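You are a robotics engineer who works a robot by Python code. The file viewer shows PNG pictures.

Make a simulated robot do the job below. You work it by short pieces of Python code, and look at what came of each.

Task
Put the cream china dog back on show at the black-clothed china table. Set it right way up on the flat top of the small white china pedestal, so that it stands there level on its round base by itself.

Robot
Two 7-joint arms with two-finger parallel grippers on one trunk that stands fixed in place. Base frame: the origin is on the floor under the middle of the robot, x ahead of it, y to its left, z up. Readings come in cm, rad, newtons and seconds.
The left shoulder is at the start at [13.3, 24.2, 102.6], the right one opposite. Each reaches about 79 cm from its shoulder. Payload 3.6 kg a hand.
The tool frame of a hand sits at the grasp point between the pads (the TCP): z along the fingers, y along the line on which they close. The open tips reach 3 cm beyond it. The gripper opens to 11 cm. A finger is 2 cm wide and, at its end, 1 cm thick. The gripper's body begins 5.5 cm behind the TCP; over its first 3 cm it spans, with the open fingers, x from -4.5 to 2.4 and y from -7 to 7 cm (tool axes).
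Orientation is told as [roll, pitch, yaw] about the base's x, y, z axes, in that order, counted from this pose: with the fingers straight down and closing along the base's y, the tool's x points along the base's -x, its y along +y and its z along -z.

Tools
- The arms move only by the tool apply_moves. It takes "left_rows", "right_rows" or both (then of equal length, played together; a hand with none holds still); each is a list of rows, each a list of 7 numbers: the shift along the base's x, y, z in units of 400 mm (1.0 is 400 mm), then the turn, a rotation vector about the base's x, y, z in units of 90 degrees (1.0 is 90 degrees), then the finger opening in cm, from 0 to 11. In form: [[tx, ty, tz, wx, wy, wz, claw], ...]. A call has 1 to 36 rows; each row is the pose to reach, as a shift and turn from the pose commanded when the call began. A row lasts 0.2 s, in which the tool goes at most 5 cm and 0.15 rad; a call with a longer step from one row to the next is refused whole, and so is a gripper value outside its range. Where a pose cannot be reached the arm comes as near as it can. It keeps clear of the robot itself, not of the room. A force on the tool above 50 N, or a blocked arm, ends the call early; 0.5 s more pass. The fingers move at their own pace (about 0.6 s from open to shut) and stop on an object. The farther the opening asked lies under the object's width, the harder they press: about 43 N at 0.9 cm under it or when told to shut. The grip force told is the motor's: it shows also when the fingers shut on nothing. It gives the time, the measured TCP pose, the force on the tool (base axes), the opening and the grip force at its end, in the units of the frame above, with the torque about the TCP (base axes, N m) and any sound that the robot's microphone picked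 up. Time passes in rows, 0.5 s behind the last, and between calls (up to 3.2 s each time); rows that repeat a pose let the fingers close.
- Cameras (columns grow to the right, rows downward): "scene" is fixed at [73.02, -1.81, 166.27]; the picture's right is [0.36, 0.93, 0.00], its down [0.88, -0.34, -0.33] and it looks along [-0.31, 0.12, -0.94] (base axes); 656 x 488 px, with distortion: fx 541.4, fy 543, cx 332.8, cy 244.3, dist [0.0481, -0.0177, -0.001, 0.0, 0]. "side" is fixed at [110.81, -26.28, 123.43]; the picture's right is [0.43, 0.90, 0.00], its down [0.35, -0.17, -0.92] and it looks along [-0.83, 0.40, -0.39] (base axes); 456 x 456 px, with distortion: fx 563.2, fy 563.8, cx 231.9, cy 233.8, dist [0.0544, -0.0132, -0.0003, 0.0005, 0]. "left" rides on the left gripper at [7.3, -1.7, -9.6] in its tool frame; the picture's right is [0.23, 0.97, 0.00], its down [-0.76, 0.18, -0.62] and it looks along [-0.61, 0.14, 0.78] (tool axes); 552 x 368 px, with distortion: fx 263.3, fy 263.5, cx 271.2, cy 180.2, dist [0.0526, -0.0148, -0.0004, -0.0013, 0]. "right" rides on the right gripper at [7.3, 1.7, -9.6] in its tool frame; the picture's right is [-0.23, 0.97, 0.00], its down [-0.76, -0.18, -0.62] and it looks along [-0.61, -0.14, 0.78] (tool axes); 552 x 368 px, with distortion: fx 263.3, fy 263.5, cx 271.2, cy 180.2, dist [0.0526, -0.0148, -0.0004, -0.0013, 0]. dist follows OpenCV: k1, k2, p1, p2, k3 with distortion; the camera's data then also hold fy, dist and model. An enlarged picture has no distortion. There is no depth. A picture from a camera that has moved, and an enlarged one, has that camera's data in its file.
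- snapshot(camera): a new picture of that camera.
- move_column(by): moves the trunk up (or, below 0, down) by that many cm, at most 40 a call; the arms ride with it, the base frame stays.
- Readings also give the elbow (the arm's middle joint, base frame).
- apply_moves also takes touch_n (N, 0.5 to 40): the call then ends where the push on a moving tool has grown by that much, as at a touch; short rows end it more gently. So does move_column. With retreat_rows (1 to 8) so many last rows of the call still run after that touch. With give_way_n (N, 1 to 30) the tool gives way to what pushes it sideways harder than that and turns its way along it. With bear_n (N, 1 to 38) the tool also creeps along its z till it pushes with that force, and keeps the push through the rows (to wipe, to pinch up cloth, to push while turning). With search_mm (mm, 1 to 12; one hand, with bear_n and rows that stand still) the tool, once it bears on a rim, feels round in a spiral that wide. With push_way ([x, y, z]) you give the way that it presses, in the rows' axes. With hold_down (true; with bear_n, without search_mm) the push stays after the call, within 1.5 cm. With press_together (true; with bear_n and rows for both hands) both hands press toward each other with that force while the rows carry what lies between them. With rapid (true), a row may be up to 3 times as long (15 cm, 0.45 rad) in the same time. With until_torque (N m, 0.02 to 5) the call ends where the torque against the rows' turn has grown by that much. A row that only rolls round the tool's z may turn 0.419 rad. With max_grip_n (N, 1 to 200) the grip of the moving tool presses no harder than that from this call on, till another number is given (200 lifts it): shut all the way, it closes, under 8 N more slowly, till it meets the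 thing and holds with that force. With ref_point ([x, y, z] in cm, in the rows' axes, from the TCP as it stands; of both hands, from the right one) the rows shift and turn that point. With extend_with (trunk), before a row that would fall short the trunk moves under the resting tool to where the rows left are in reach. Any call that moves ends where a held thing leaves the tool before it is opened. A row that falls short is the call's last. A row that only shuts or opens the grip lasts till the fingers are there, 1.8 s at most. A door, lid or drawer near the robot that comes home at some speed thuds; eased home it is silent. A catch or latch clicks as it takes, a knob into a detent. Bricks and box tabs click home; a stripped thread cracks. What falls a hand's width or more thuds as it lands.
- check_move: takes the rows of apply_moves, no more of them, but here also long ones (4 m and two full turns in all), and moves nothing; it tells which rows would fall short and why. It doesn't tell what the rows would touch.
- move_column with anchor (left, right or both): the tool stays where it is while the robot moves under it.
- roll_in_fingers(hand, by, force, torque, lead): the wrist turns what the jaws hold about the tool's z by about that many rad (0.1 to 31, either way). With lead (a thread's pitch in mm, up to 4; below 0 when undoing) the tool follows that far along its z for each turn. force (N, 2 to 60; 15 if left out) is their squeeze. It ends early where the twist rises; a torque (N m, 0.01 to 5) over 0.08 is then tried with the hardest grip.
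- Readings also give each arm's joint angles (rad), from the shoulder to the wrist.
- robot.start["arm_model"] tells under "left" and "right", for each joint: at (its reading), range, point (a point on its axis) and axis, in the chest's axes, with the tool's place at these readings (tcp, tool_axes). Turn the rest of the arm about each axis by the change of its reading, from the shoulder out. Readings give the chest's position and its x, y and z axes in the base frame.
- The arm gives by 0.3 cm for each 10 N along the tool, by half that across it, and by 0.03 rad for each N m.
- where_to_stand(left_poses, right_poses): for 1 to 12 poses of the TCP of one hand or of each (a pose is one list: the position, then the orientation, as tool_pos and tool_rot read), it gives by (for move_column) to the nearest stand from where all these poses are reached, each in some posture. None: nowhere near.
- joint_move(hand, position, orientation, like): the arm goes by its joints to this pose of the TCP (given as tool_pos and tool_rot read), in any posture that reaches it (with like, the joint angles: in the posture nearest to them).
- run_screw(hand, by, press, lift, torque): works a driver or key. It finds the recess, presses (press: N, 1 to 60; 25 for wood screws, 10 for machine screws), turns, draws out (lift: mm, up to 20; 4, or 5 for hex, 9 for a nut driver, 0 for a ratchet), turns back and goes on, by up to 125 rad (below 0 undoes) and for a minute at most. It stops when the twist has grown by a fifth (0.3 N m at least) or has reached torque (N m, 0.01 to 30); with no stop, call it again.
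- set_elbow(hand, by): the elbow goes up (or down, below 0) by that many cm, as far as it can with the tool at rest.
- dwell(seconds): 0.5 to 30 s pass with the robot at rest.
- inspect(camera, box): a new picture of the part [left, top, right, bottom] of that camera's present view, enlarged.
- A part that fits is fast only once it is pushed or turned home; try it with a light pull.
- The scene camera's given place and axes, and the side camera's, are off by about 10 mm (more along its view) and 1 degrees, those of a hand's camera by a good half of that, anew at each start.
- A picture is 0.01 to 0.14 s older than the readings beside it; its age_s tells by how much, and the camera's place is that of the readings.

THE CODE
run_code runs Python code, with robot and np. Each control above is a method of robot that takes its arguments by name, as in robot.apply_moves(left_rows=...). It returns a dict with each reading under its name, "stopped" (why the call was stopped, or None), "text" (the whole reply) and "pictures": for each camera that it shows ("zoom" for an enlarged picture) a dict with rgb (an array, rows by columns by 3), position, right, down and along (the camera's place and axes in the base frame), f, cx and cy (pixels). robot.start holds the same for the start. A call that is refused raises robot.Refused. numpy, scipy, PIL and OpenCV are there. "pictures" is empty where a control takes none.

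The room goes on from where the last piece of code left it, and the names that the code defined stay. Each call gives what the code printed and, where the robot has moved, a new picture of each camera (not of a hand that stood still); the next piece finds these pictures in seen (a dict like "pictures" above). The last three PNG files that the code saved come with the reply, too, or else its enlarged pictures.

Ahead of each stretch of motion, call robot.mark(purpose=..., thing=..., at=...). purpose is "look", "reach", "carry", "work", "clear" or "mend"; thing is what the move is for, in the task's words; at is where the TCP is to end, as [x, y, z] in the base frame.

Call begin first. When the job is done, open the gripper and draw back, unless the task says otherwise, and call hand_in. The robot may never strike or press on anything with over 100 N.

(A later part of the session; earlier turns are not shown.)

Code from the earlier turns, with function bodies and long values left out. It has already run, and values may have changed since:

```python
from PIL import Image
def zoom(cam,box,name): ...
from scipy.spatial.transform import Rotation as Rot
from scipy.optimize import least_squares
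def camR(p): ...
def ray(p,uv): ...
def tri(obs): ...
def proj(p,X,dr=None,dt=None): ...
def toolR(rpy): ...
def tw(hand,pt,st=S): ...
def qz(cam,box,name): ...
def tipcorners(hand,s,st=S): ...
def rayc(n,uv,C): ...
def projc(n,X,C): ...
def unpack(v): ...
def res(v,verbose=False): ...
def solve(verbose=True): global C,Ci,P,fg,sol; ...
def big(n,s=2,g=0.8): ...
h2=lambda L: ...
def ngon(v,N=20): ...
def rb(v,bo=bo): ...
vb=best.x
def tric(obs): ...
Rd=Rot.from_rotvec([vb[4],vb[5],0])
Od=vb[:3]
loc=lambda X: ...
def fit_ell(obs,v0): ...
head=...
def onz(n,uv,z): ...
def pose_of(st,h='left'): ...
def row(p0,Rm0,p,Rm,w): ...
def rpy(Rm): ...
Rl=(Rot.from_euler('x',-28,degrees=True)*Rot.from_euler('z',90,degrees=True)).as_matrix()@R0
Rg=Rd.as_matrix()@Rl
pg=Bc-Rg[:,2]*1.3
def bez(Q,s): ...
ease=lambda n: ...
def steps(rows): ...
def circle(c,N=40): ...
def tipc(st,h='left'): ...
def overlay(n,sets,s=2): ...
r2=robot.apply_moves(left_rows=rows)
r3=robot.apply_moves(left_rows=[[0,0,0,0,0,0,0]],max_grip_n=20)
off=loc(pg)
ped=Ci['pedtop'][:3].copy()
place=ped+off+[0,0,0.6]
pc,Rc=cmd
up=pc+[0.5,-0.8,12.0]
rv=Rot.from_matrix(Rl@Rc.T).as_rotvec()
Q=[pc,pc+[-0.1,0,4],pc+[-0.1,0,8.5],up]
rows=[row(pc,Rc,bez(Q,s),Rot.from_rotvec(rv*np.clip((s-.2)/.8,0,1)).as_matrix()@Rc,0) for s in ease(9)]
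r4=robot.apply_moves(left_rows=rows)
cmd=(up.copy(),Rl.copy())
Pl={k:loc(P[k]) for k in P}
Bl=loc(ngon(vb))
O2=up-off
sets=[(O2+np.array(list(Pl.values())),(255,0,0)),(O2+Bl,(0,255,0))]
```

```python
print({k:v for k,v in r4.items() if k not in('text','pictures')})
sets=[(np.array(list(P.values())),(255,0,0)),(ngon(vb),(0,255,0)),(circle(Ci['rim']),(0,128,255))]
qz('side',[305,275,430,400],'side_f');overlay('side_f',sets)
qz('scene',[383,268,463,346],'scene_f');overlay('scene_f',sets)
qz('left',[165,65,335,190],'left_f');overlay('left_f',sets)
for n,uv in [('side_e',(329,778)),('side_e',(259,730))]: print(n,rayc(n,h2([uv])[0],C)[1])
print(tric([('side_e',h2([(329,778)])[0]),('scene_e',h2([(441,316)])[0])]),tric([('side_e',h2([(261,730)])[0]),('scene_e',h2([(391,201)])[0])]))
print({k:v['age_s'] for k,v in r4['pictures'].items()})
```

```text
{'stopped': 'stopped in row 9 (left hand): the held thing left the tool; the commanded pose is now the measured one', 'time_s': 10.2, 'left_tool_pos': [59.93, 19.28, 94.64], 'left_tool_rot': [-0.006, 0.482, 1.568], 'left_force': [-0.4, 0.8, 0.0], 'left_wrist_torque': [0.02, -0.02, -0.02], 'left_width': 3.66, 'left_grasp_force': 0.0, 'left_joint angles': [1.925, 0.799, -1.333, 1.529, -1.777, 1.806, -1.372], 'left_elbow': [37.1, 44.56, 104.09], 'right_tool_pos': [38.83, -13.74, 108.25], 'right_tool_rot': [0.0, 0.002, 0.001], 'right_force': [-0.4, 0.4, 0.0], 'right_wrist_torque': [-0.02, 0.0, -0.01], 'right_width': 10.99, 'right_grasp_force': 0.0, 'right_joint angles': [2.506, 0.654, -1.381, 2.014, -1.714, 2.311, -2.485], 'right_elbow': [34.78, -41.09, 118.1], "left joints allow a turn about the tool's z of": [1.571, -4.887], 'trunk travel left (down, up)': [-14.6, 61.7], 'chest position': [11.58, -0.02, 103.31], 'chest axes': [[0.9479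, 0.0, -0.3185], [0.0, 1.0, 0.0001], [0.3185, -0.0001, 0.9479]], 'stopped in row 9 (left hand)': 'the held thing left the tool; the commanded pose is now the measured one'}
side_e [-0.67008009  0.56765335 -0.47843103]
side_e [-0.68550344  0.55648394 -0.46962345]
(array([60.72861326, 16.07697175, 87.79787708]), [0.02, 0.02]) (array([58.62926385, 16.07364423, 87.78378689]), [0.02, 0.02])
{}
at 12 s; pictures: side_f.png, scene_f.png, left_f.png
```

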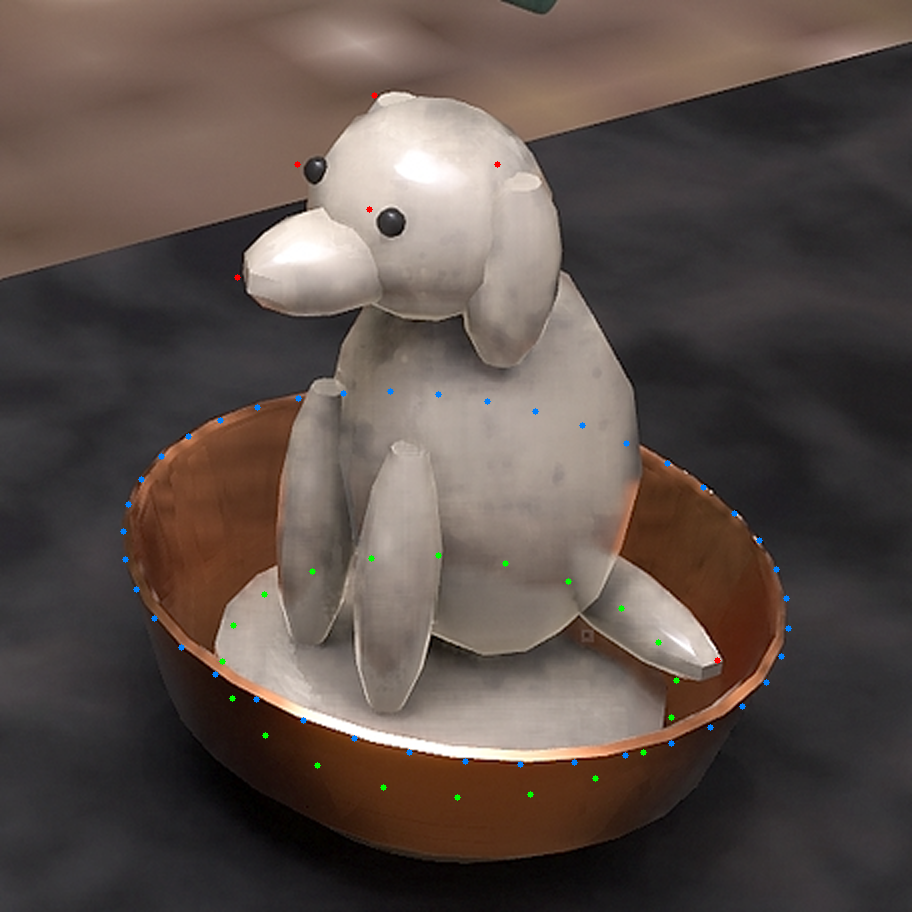

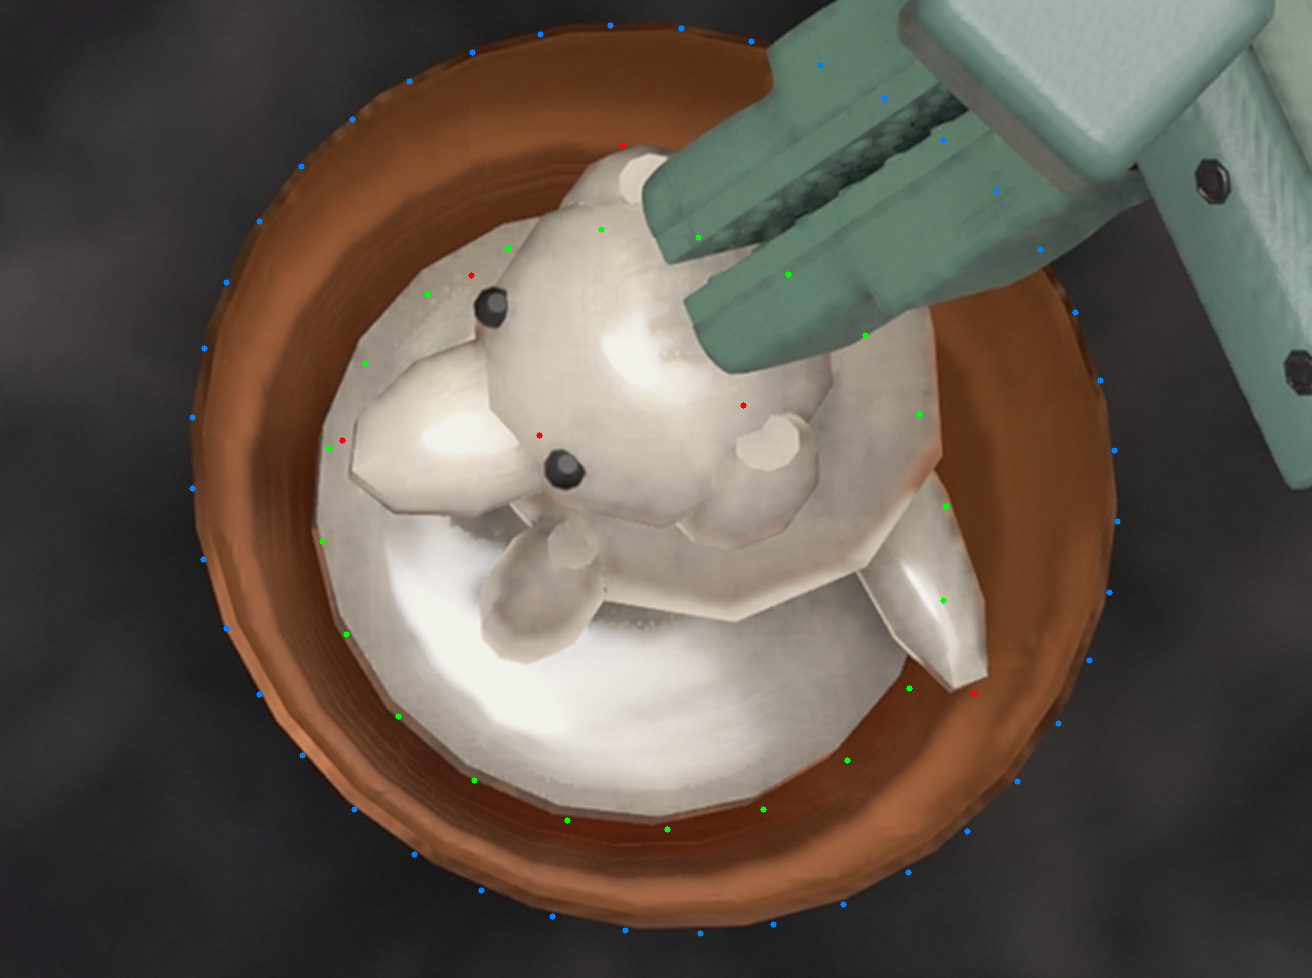

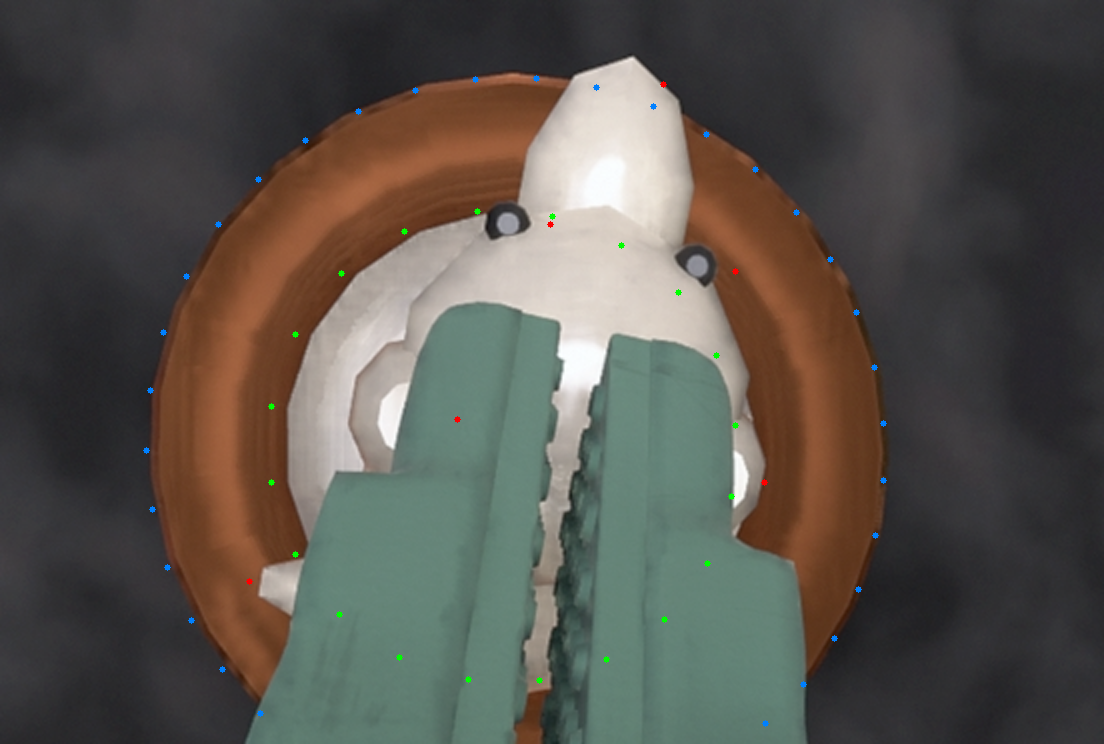

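```python
Pl['legL']=np.array([1.19,-2.05,5.97]);Pl['legR']=np.array([-1.15,-2.1,6.02])
def fit_dog(obs,bobs,v0):
    def f(v):
        Rm=Rot.from_rotvec(v[3:]);r=[]
        for k,n,uv in obs: r+=list(projc(n,v[:3]+Rm.apply(Pl[k]),C)[0]-h2([uv])[0])
        for n,uvs in bobs:
            q=projc(n,v[:3]+Rm.apply(Bl),C)
            for uv in h2(uvs):
                d=q-uv;r+=list(d[np.argmin((d**2).sum(1))])
        return np.array(r)
    s=least_squares(f,v0,loss='soft_l1');print(s.x[:3].round(2),np.degrees(s.x[3:]).round(2),np.abs(s.fun).mean().round(2));return s.x
vd=fit_dog([('eyeL','side_f',(391,222)),('eyeR','side_f',(317,170)),('earL','side_f',(521,182)),('tail','side_f',(709,670)),('legL','side_f',(409,449)),('legR','side_f',(327,387)),
('eyeL','scene_f',(564,469)),('eyeR','scene_f',(493,307)),('earL','scene_f',(768,440)),('tail','scene_f',(968,681)),('legL','scene_f',(573,543))],
[('scene_f',[(314,525),(338,616),(392,699),(467,763),(560,804),(657,817),(751,800),(833,751),(322,430),(360,340),(421,269)])],np.r_[Od,0,0,0])
Rd2=Rot.from_rotvec(vd[3:]);Od2=vd[:3]
Rg=Rd2.as_matrix()@Rl;Bc=Od2+Rd2.apply([0.03,0.6,4.45]);pg=Bc-Rg[:,2]*0.95
print(pg,rpy(Rg),'head in tool',Rg.T@(Od2+Rd2.apply(head[:3])-pg))
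```

```text
[59.77 19.08 77.08] [ 1.37 -0.9   0.18] 0.69
[59.71105972 19.99483885 82.38835461] [-0.01761     0.46478963  1.56578706] head in tool [ 3.99855382 -0.02902987 -3.21813534]
at 12 s; pictures: none, as the robot has not moved
```

```python
pc,Rc=pose_of(r4)
bias=np.array([0.1,0.03,-0.2])   # where the pictures showed the hand, against its reading
pc=pc+bias*0.5
rv=Rot.from_matrix(Rg@Rc.T).as_rotvec()
ss=ease(11)
rows=[row(pc,Rc,pc+(pg-pc)*s**1.3,Rot.from_rotvec(rv*s).as_matrix()@Rc,7.5) for s in ss]
print(steps(rows))
robot.mark(purpose='mend',thing='cream china dog',at=[float(a) for a in pg])
r5=robot.apply_moves(left_rows=rows,max_grip_n=200);print(r5['text']);cmd=(pg.copy(),Rg.copy())
sets=[(Od2+Rd2.apply(np.array(list(Pl.values()))),(255,0,0)),(Od2+Rd2.apply(Bl),(0,255,0)),(Od2+Rd2.apply([[2.5,.67,4.5],[-2.5,.67,4.5]]),(0,128,255)),(tipc(r5),(255,0,255))]
qz('side',[310,265,440,395],'side_d');overlay('side_d',sets)
qz('scene',[370,250,500,355],'scene_d');overlay('scene_d',sets)
qz('right',[440,60,552,200],'right_d');overlay('right_d',sets)
```

```text
(np.float64(1.8141432521995515), np.float64(0.0027617797061788825))
time_s: 14.9
left_tool_pos: [59.63, 20.03, 82.29]
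left_tool_rot: [-0.012, 0.468, 1.564]
left_force: [0.1, -0.1, -0.4]
left_wrist_torque: [0.01, 0.0, 0.04]
left_width: 7.47
left_grasp_force: 0.1
left_joint angles: [1.679, 0.841, -1.36, 1.585, -1.82, 1.557, -1.347]
left_elbow: [35.66, 45.35, 98.45]
right_tool_pos: [38.84, -13.73, 108.26]
right_tool_rot: [0.0, 0.002, 0.001]
right_force: [0.5, 0.4, -0.4]
right_wrist_torque: [0.0, 0.0, 0.01]
right_width: 10.99
right_grasp_force: 0.0
right_joint angles: [2.506, 0.654, -1.379, 2.014, -1.714, 2.311, -2.485]
right_elbow: [34.78, -41.09, 118.1]
left joints allow a turn about the tool's z of: [1.571, -4.712]
trunk travel left (down, up): [-14.6, 61.7]
chest position: [11.59, -0.01, 103.31]
chest axes: [[0.9479, 0.0, -0.3185], [0.0, 1.0, 0.0], [0.3185, 0.0, 0.9479]]
at 15 s; pictures: scene, left, side, side_d.png, scene_d.png, right_d.png
```

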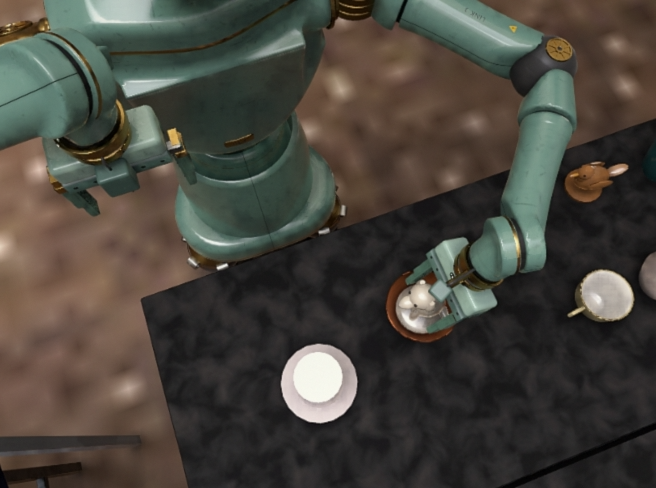

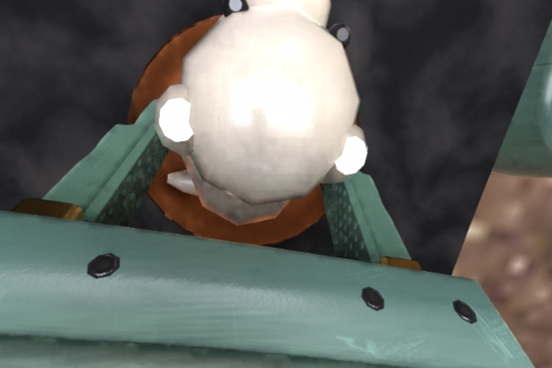

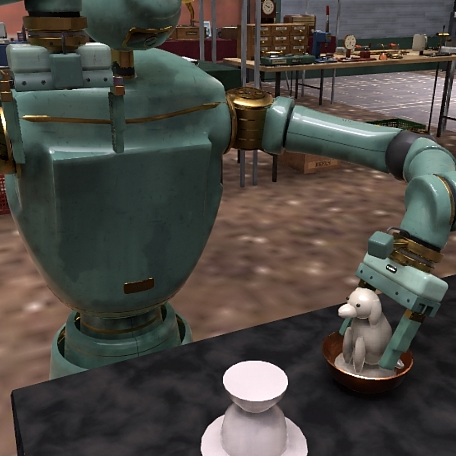

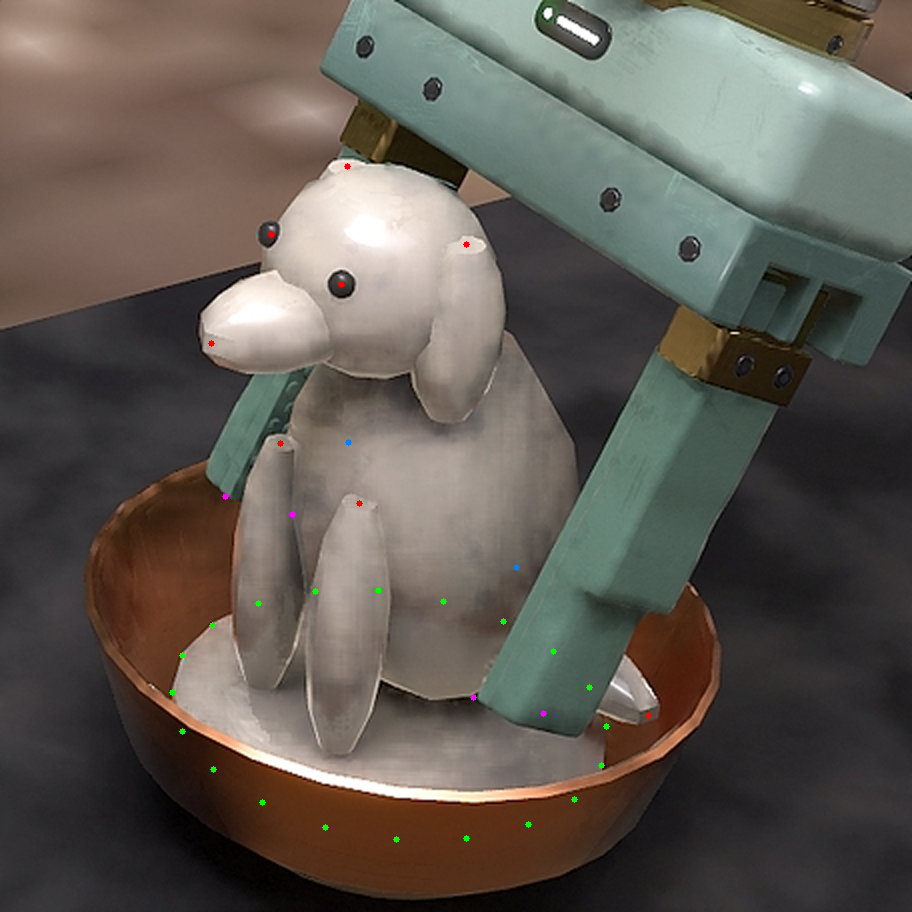

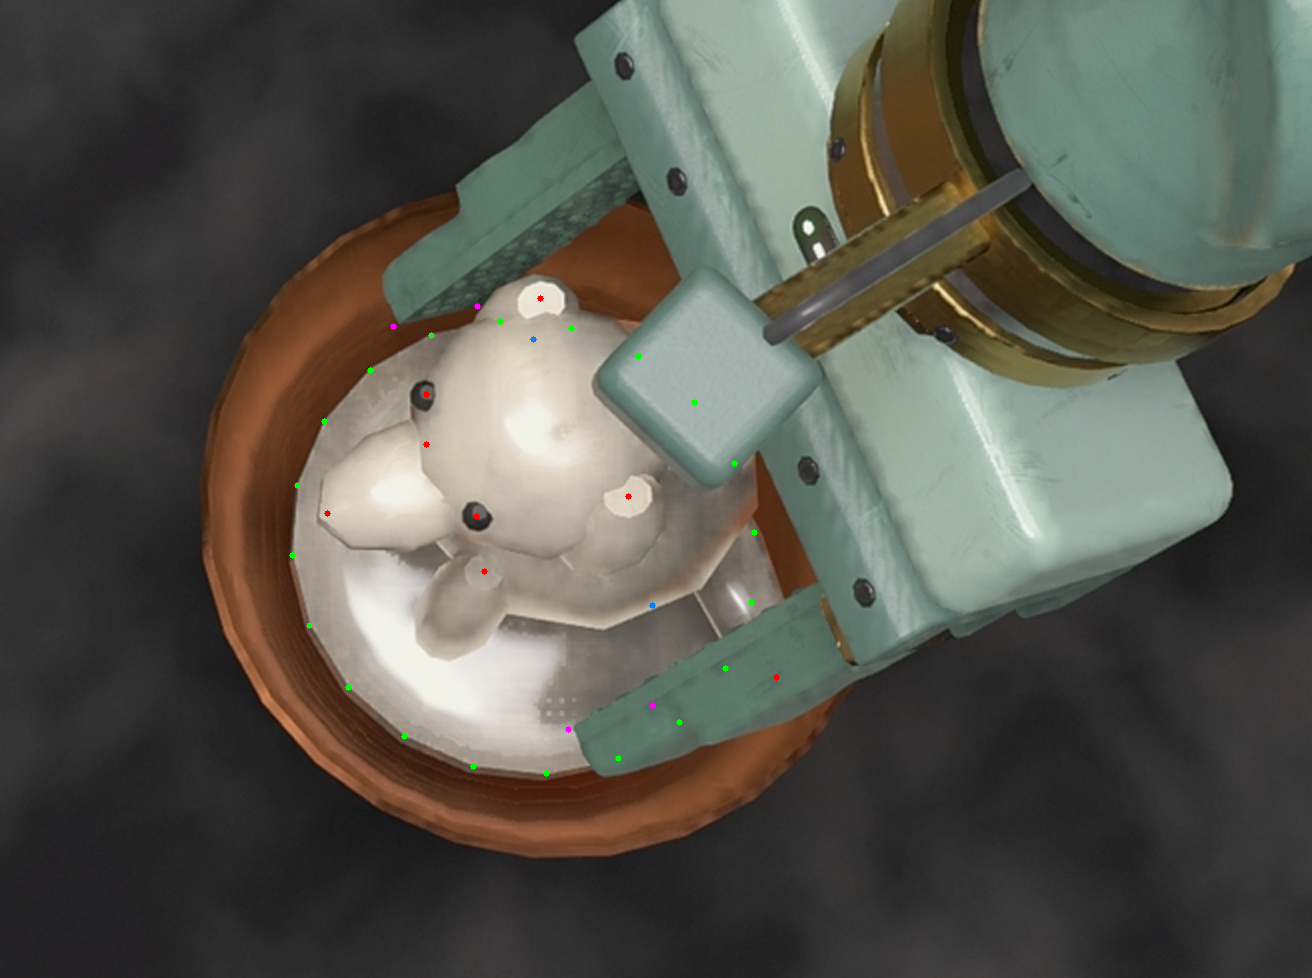

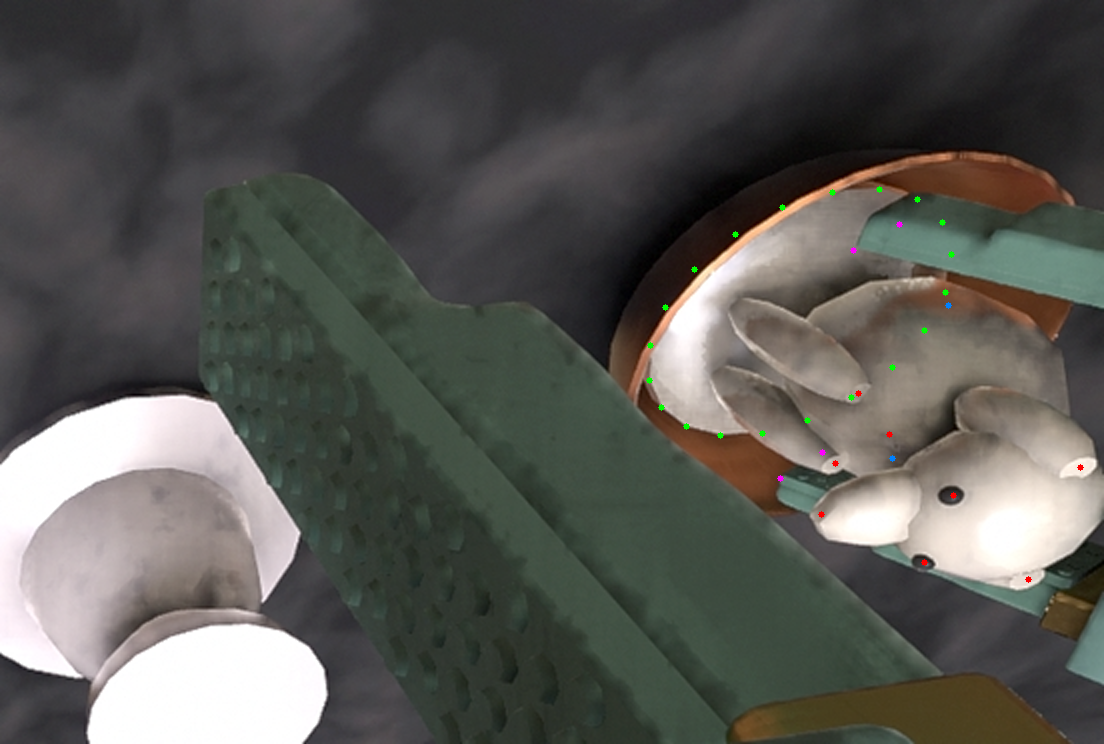

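```python
r6=robot.apply_moves(left_rows=[[0,0,0,0,0,0,5.6],[0,0,0,0,0,0,3.0]]);print(r6['text'].split('right_tool')[0])
hand0=robot.snapshot(camera='left')['pictures']['left']['rgb'].copy()
pc,Rc=cmd
off=Rd2.inv().apply(pg-Od2);place=ped+off+[0,0,0.6]
if r6['stopped'] is None and 4.3<r6['left_width']<5.3 and r6['left_grasp_force']>30:
    robot.mark(purpose='carry',thing='cream china dog',at=[float(a) for a in place])
    rows=[row(pc,Rc,pc+np.array([0,0,2.0])*s,Rc,3.0) for s in ease(5)+[1,1]]
    r7=robot.apply_moves(left_rows=rows);print(r7['text']);cmd=(pc+[0,0,2.0],Rc)
    O3=Od2+[0,0,2]
    sets=[(O3+Rd2.apply(np.array(list(Pl.values()))),(255,0,0)),(O3+Rd2.apply(Bl),(0,255,0)),(circle(Ci['rim']),(0,128,255))]
    qz('side',[310,265,440,395],'side_d');overlay('side_d',sets)
    hand1=robot.snapshot(camera='left')['pictures']['left']['rgb'].copy()
    Image.fromarray(np.hstack([hand0,hand1]).astype(np.uint8)).save('hand01.png')
```

```text
time_s: 15.6
left_tool_pos: [59.54, 19.97, 82.46]
left_tool_rot: [-0.014, 0.462, 1.561]
left_force: [-0.5, 0.2, 1.1]
left_mean force: [-0.26, 0.04, 0.45]
left_wrist_torque: [0.01, -0.02, 0.0]
left_width: 4.73
left_grasp_force: 43.2
left_joint angles: [1.682, 0.84, -1.363, 1.588, -1.827, 1.559, -1.34]
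left_elbow: [35.91, 45.55, 98.5]

time_s: 17.0
left_tool_pos: [59.58, 20.04, 84.46]
left_tool_rot: [-0.012, 0.462, 1.561]
left_force: [-0.5, 0.4, -2.1]
left_mean force: [-0.28, 0.02, -2.55]
left_wrist_torque: [0.02, 0.01, -0.01]
left_width: 4.73
left_grasp_force: 43.0
left_joint angles: [1.723, 0.841, -1.358, 1.593, -1.822, 1.6, -1.34]
left_elbow: [36.12, 45.22, 99.37]
right_tool_pos: [38.85, -13.72, 108.25]
right_tool_rot: [0.0, 0.002, 0.001]
right_force: [0.9, -0.2, -0.9]
right_mean force: [0.3, 0.19, -0.22]
right_wrist_torque: [0.0, 0.0, 0.02]
right_width: 10.99
right_grasp_force: 0.0
right_joint angles: [2.506, 0.654, -1.379, 2.014, -1.714, 2.311, -2.485]
right_elbow: [34.78, -41.09, 118.1]
left joints allow a turn about the tool's z of: [1.571, -4.712]
trunk travel left (down, up): [-14.6, 61.7]
chest position: [11.6, 0.0, 103.31]
chest axes: [[0.9479, 0.0, -0.3187], [0.0, 1.0, -0.0001], [0.3187, 0.0001, 0.9479]]
at 17 s; pictures: scene, left, side, side_d.png, hand01.png
```

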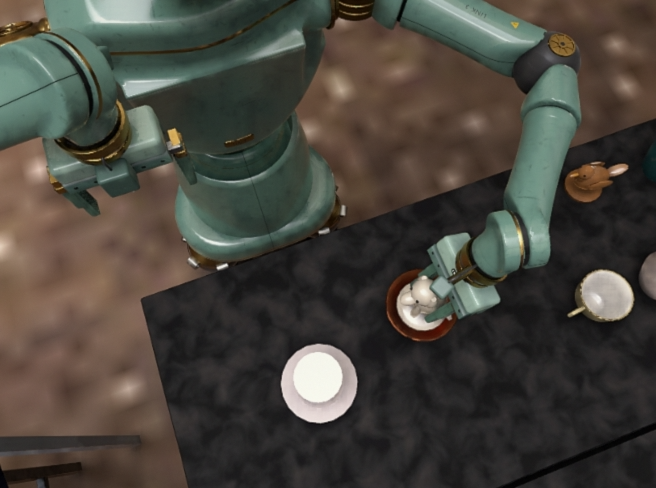

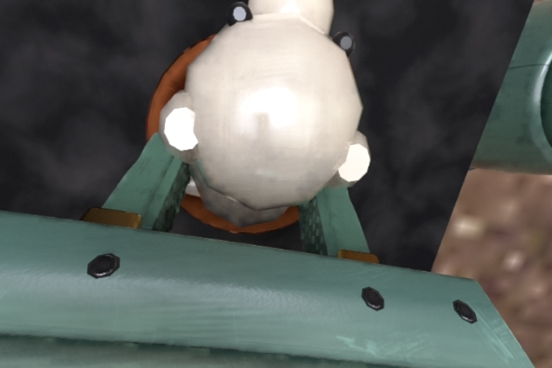

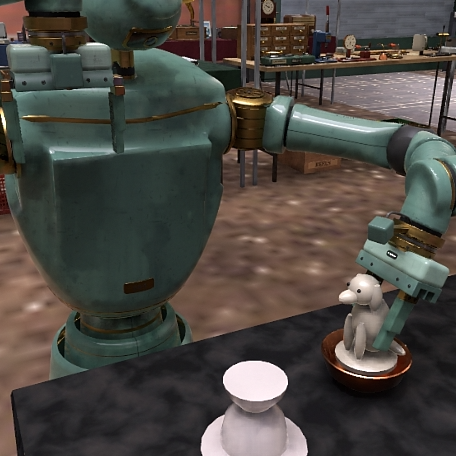

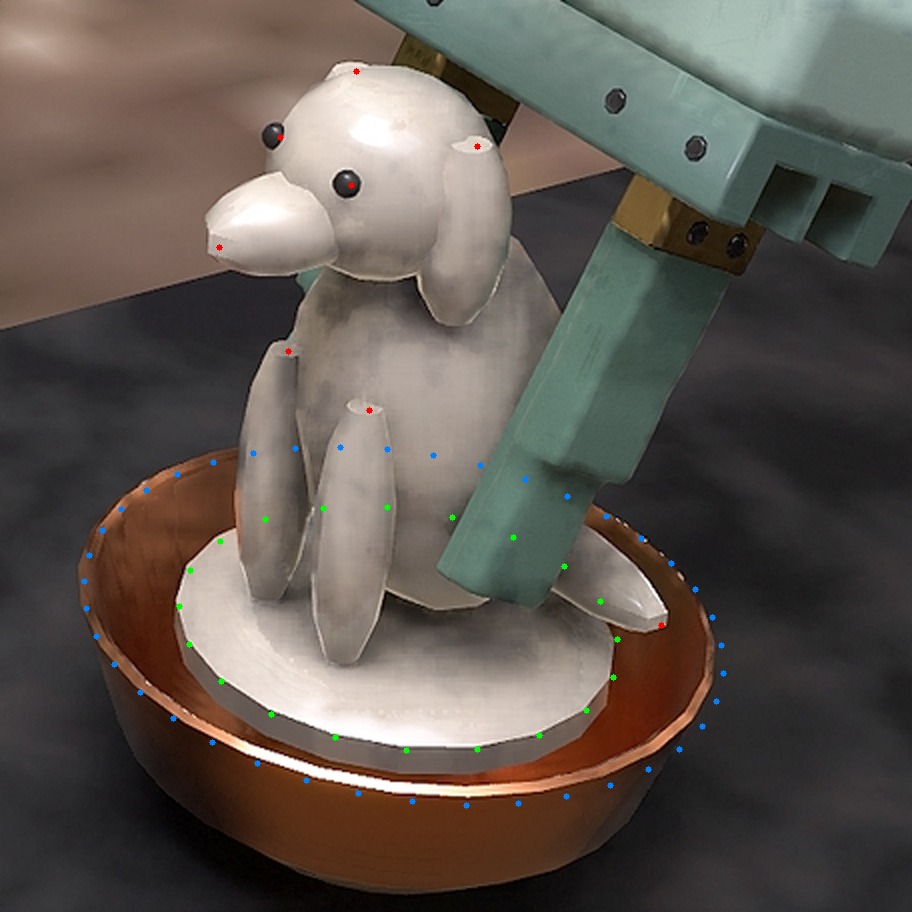

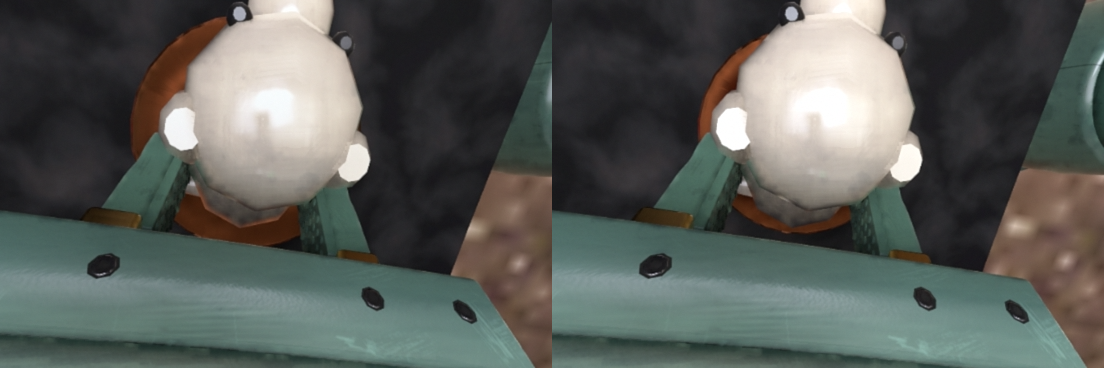

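```python
pc,Rc=cmd
hover=place+[0.1,0,2.0]
Q=[pc,pc+[0,0,9],hover+[0,0,6.5],hover]
rv=Rot.from_matrix(Rl@Rc.T).as_rotvec()
path=np.array([bez(Q,s) for s in ease(18)])
base=path-off-[0,0,.6]
near=np.linalg.norm(base[:,:2]-ped[:2],axis=1)<11
print('least clearance over pedestal',(base[near,2]-ped[2]).min(),hover)
rows=[row(pc,Rc,p,Rot.from_rotvec(rv*s).as_matrix()@Rc,3.0) for p,s in zip(path,ease(18))]
print(steps(rows));ck=robot.check_move(left_rows=rows);print(ck['text'])
if 'every row' in ck['text'] and (base[near,2]-ped[2]).min()>1.9:
    robot.mark(purpose='carry',thing='cream china dog',at=[float(a) for a in place])
    r8=robot.apply_moves(left_rows=rows);print(r8['text']);cmd=(hover.copy(),Rl.copy())
    O3=hover-off
    sets=[(O3+np.array(list(Pl.values())),(255,0,0)),(O3+Bl,(0,255,0)),(circle(Ci['pedtop']),(0,128,255))]
    qz('side',[175,255,340,420],'side_g');overlay('side_g',sets)
    qz('scene',[270,335,380,425],'scene_g');overlay('scene_g',sets)
    qz('right',[335,160,470,250],'right_g');overlay('right_g',sets)
```

```text
least clearance over pedestal 2.0 [6.51626214e+01 9.13844646e-02 9.26133650e+01]
(np.float64(2.743358852213125), np.float64(0.0023845252925317082))
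every row is in reach
time_s: 21.0
left_tool_pos: [65.17, 0.13, 92.66]
left_tool_rot: [0.003, 0.489, 1.568]
left_force: [0.2, 0.1, -3.0]
left_wrist_torque: [0.05, -0.03, 0.02]
left_width: 4.73
left_grasp_force: 42.5
left_joint angles: [1.92, 0.227, -1.365, 1.091, -1.836, 1.676, -1.218]
left_elbow: [44.39, 28.33, 103.93]
right_tool_pos: [38.87, -13.74, 108.24]
right_tool_rot: [0.0, 0.002, 0.001]
right_force: [-0.4, 0.5, -0.1]
right_wrist_torque: [0.02, 0.02, 0.03]
right_width: 10.99
right_grasp_force: 0.0
right_joint angles: [2.506, 0.654, -1.379, 2.014, -1.714, 2.311, -2.485]
right_elbow: [34.78, -41.09, 118.1]
left joints allow a turn about the tool's z of: [1.745, -4.363]
trunk travel left (down, up): [-14.6, 61.7]
chest position: [11.62, -0.02, 103.31]
chest axes: [[0.9478, 0.0, -0.3188], [0.0, 1.0, 0.0001], [0.3188, -0.0001, 0.9478]]
at 21 s; pictures: scene, left, side, side_g.png, scene_g.png, right_g.png
```

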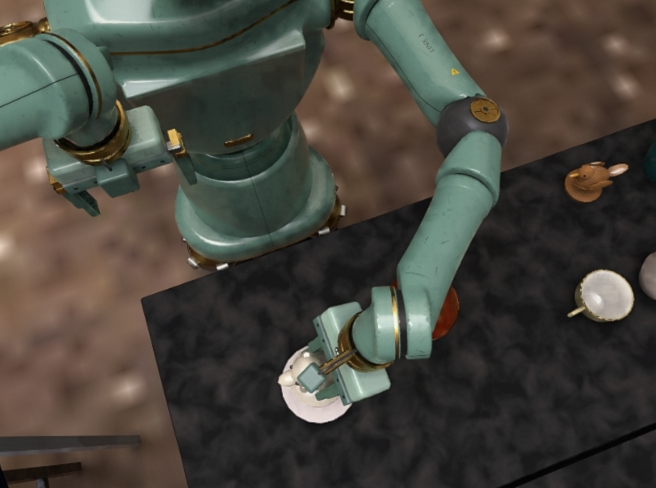

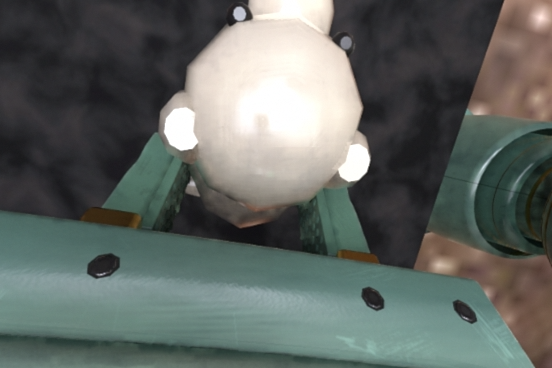

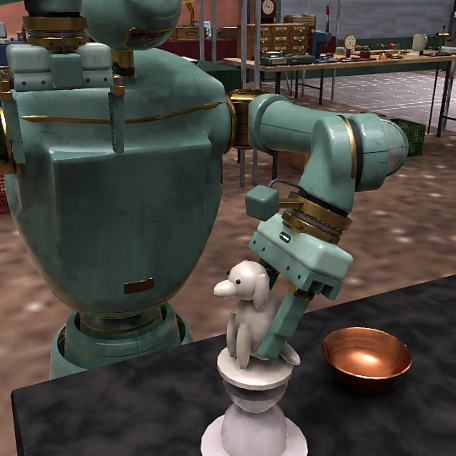

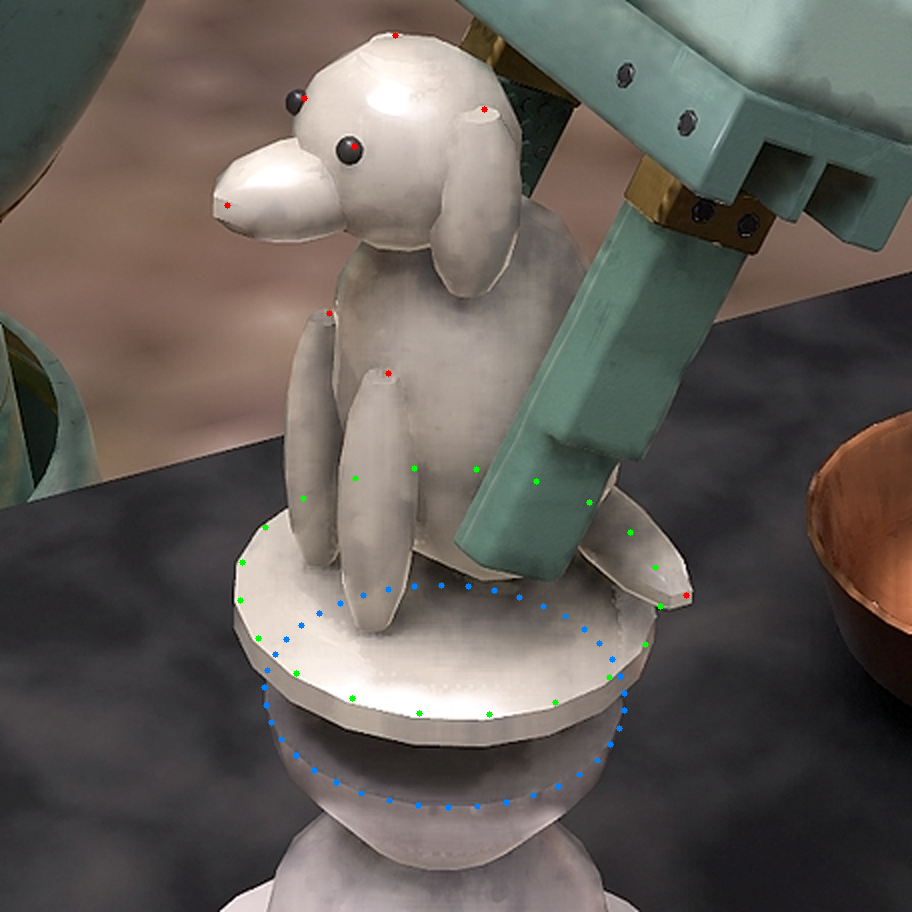

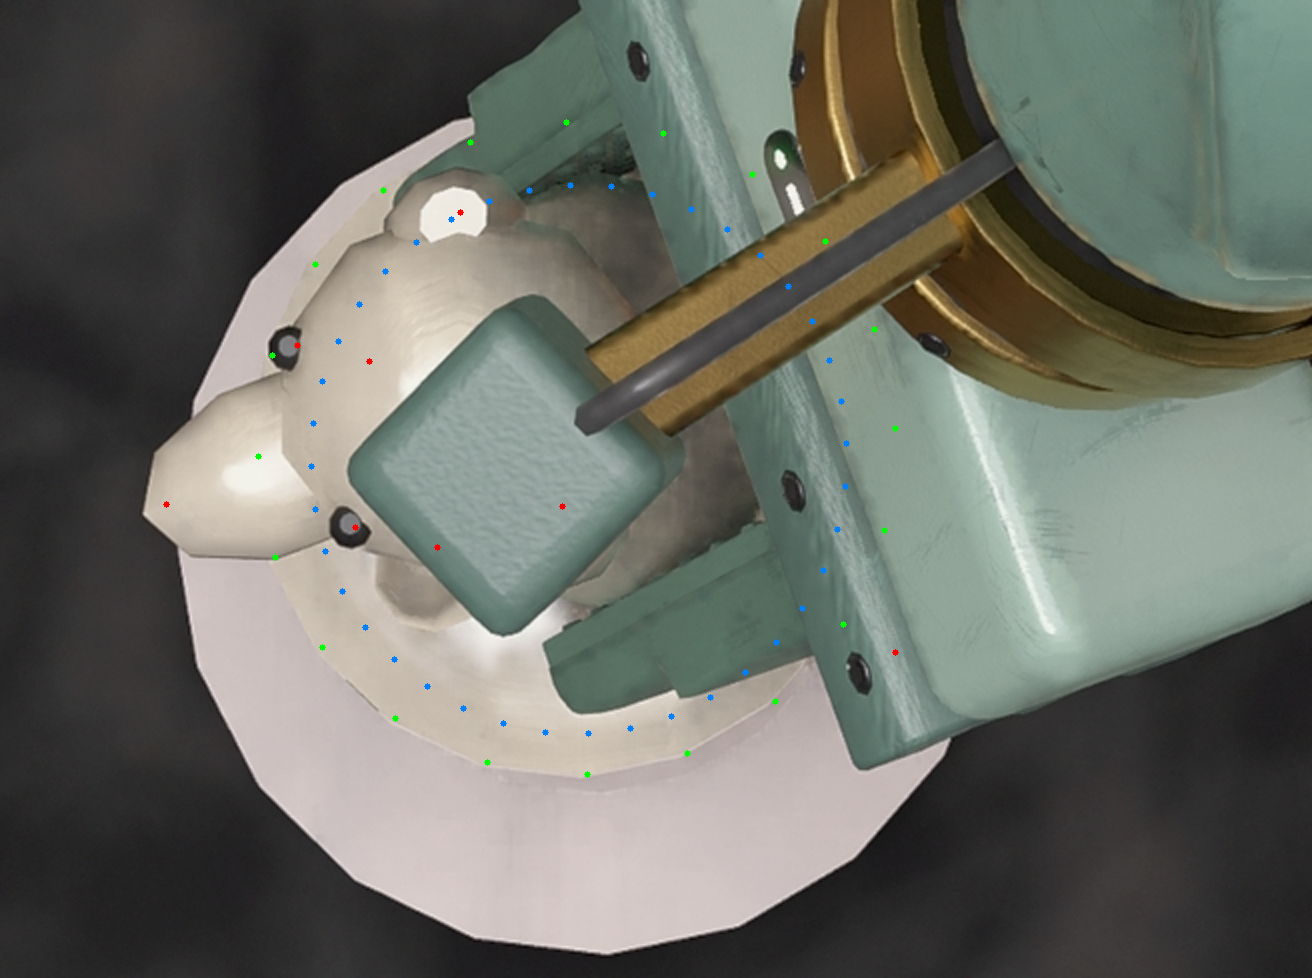

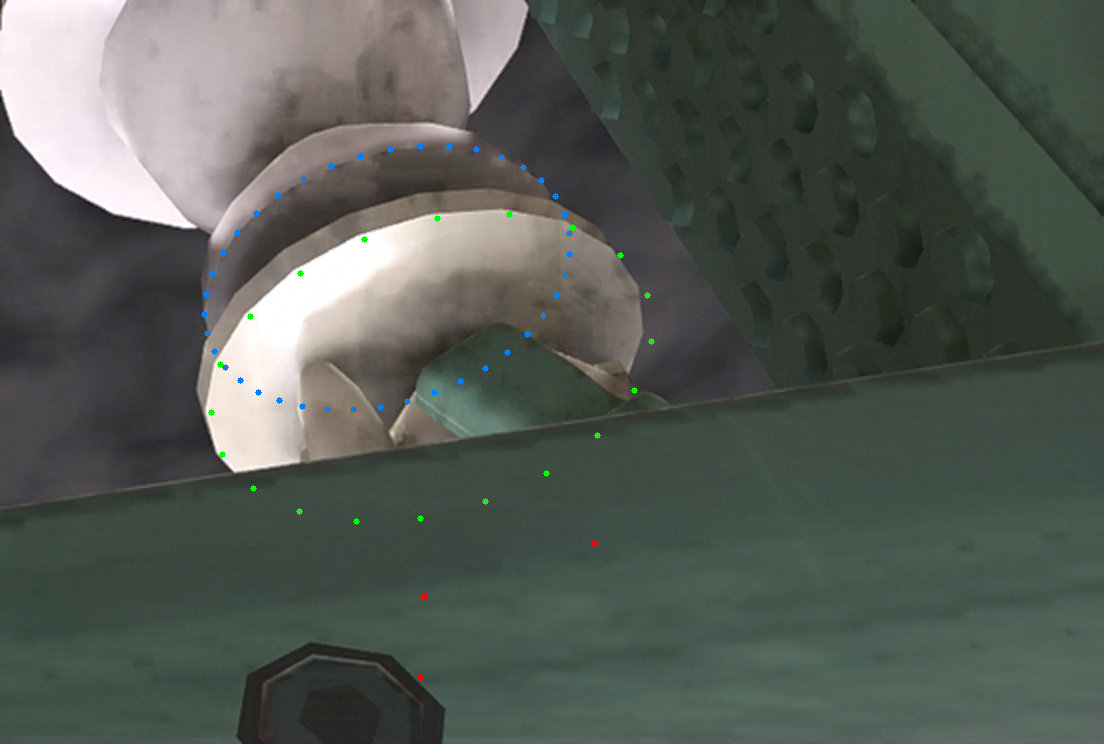

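```python
bo2=[('side_g',[(262,529),(237,565),(234,604),(253,643),(292,678),(349,704),(416,719),(486,720),(553,708),(607,683),(643,649),(657,612)]),
('right_g',[(507,209),(435,213),(361,236),(297,270),(246,314),(215,363),(206,410),(216,452),(570,222),(617,251),(641,292),(644,338)]),
('scene_g',[(586,777),(687,756),(773,703),(485,764),(392,720),(319,648)])]
v3=fit_dog([('eyeL','side_g',(349,150)),('eyeR','side_g',(299,102)),('earL','side_g',(480,115)),('tail','side_g',(681,599)),('legL','side_g',(383,377)),('eyeL','scene_g',(350,526)),('eyeR','scene_g',(289,347)),('earR','scene_g',(454,216))],bo2,np.r_[O3,0,0,0])
s=least_squares(lambda v:rb(v,[(n,h2(u)) for n,u in bo2]),np.r_[O3,4.15,0,0,vb[6]],loss='soft_l1');print(s.x[:4].round(2),np.degrees(s.x[4:]).round(2),np.abs(s.fun).mean())
vtop=s.x
s2=least_squares(lambda t:rb(vtop-np.r_[0,0,t[0],0,0,0,0],[('side_g',h2([(292,703),(349,729),(415,744),(485,746),(551,733),(605,708)]))]),[0.6]);print('thickness',s2.x,'ped',ped)
```

```text
[65.13 -1.01 87.23] [ 0.09 -0.07 -0.05] 0.65
[65.12 -1.   87.23  4.18] [ -0.24   0.35 -35.91] 0.46228451671826415
thickness [0.57329744] ped [65.03262135 -0.95461352 84.72456481]
at 21 s; pictures: none, as the robot has not moved
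```

```python
pc,Rc=cmd
dz=[.25,.7,1.15,1.5,1.7,1.82,1.92,2.0,2.08,2.16,2.24,2.3]
rows=[row(pc,Rc,pc+[-.09*min(1,d/1.5),.05*min(1,d/1.5),-d],Rc,3.0) for d in dz]
robot.mark(purpose='carry',thing='cream china dog',at=[float(a) for a in pc+[-.09,.05,-1.95]])
r9=robot.apply_moves(left_rows=rows,touch_n=2.5);print(r9['text'])
sets=[(ped+[0,0,.57]+Bl,(0,255,0)),(circle(Ci['pedbase']),(0,128,255))]
qz('side',[165,270,345,450],'side_h');overlay('side_h',sets)
qz('right',[325,135,460,225],'right_h');overlay('right_h',sets)
```

```text
time_s: 23.3
left_tool_pos: [64.95, 0.18, 90.87]
left_tool_rot: [0.003, 0.489, 1.568]
left_force: [-0.3, -0.1, -2.9]
left_wrist_torque: [0.01, 0.03, -0.02]
left_width: 4.73
left_grasp_force: 43.2
left_joint angles: [1.887, 0.243, -1.37, 1.117, -1.843, 1.644, -1.206]
left_elbow: [44.42, 29.13, 102.86]
right_tool_pos: [38.86, -13.74, 108.24]
right_tool_rot: [0.0, 0.002, 0.001]
right_force: [0.3, -0.1, 0.0]
right_wrist_torque: [0.0, 0.01, 0.02]
right_width: 10.99
right_grasp_force: 0.0
right_joint angles: [2.506, 0.654, -1.379, 2.014, -1.714, 2.311, -2.485]
right_elbow: [34.78, -41.09, 118.1]
left joints allow a turn about the tool's z of: [1.745, -4.363]
trunk travel left (down, up): [-14.6, 61.7]
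chest position: [11.61, -0.02, 103.31]
chest axes: [[0.9478, 0.0001, -0.3188], [0.0, 1.0, 0.0001], [0.3188, -0.0001, 0.9478]]
stopped in row 9 (left hand): the force on the tool changed by as much as was asked; the commanded pose now lies on the row's line, as far along as the tool got
at 23 s; pictures: scene, left, side, side_h.png, right_h.png
```

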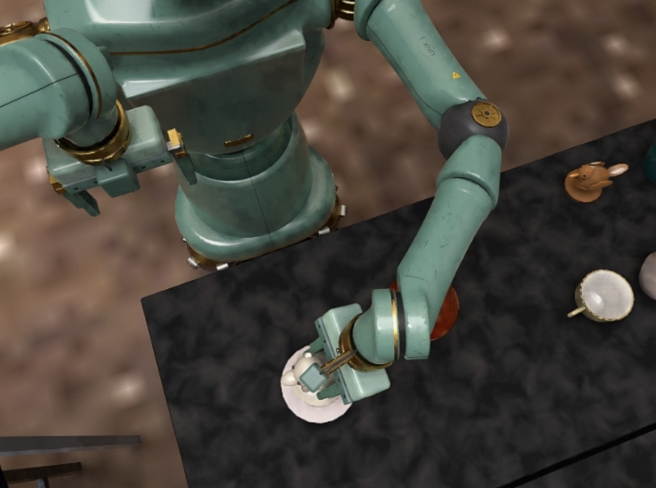

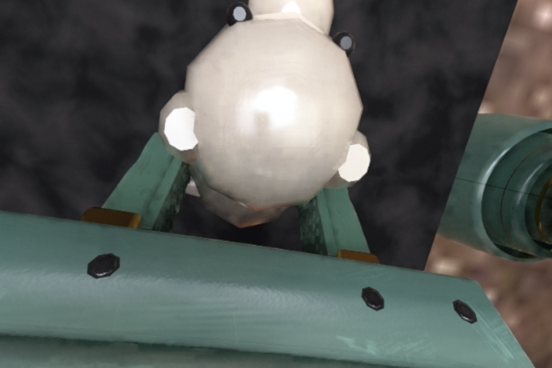

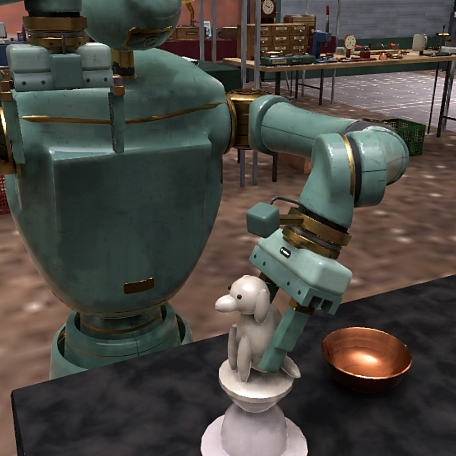

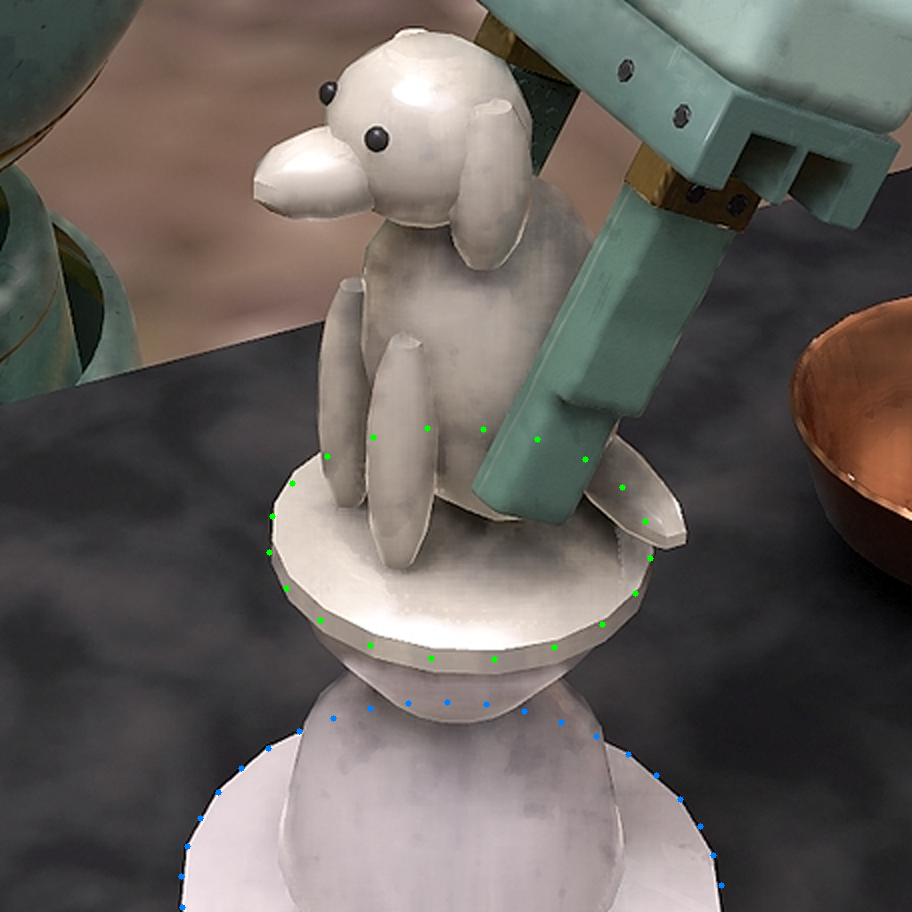

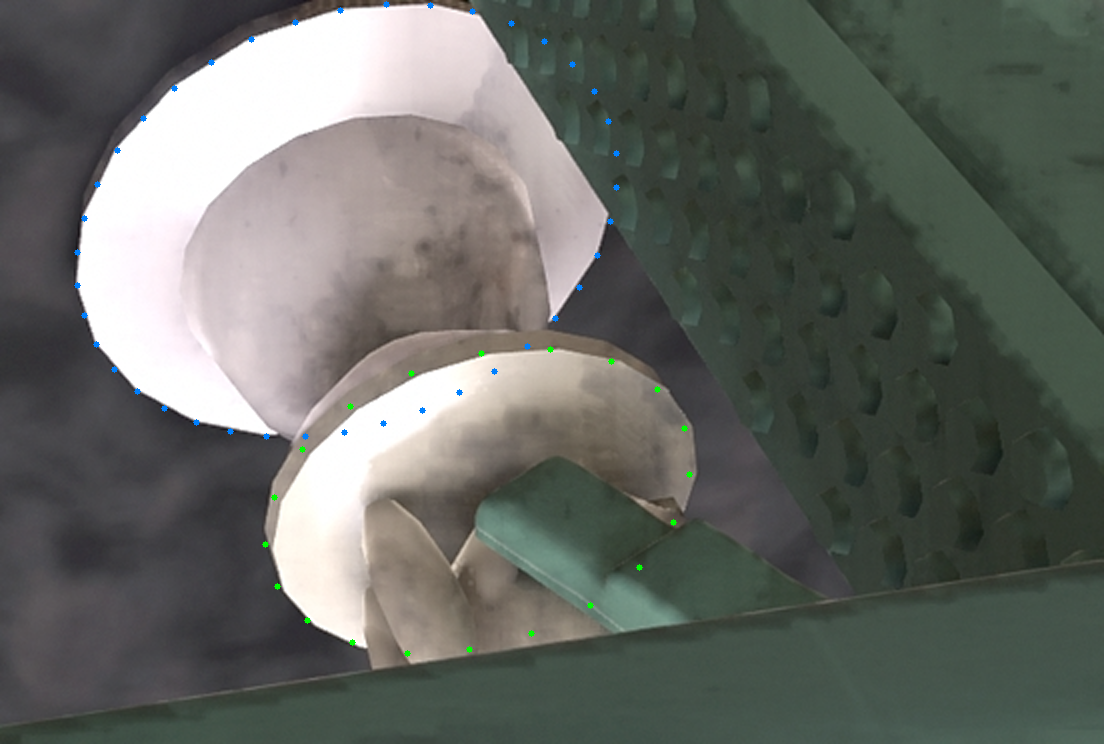

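```python
r10=robot.apply_moves(left_rows=[[0,0,-d/40,0,0,0,3.0] for d in (.09,.17,.17)]);print(r10['text'].split('right_tool')[0])
qz('side',[165,270,345,450],'side_h');overlay('side_h',sets)
```

```text
time_s: 24.0
left_tool_pos: [64.94, 0.08, 90.87]
left_tool_rot: [0.001, 0.485, 1.569]
left_force: [-1.7, -0.1, 2.4]
left_wrist_torque: [0.15, 0.06, 0.06]
left_width: 4.73
left_grasp_force: 43.6
left_joint angles: [1.887, 0.239, -1.372, 1.115, -1.843, 1.644, -1.204]
left_elbow: [43.96, 28.76, 103.21]
at 24 s; pictures: scene, side, side_h.png
```

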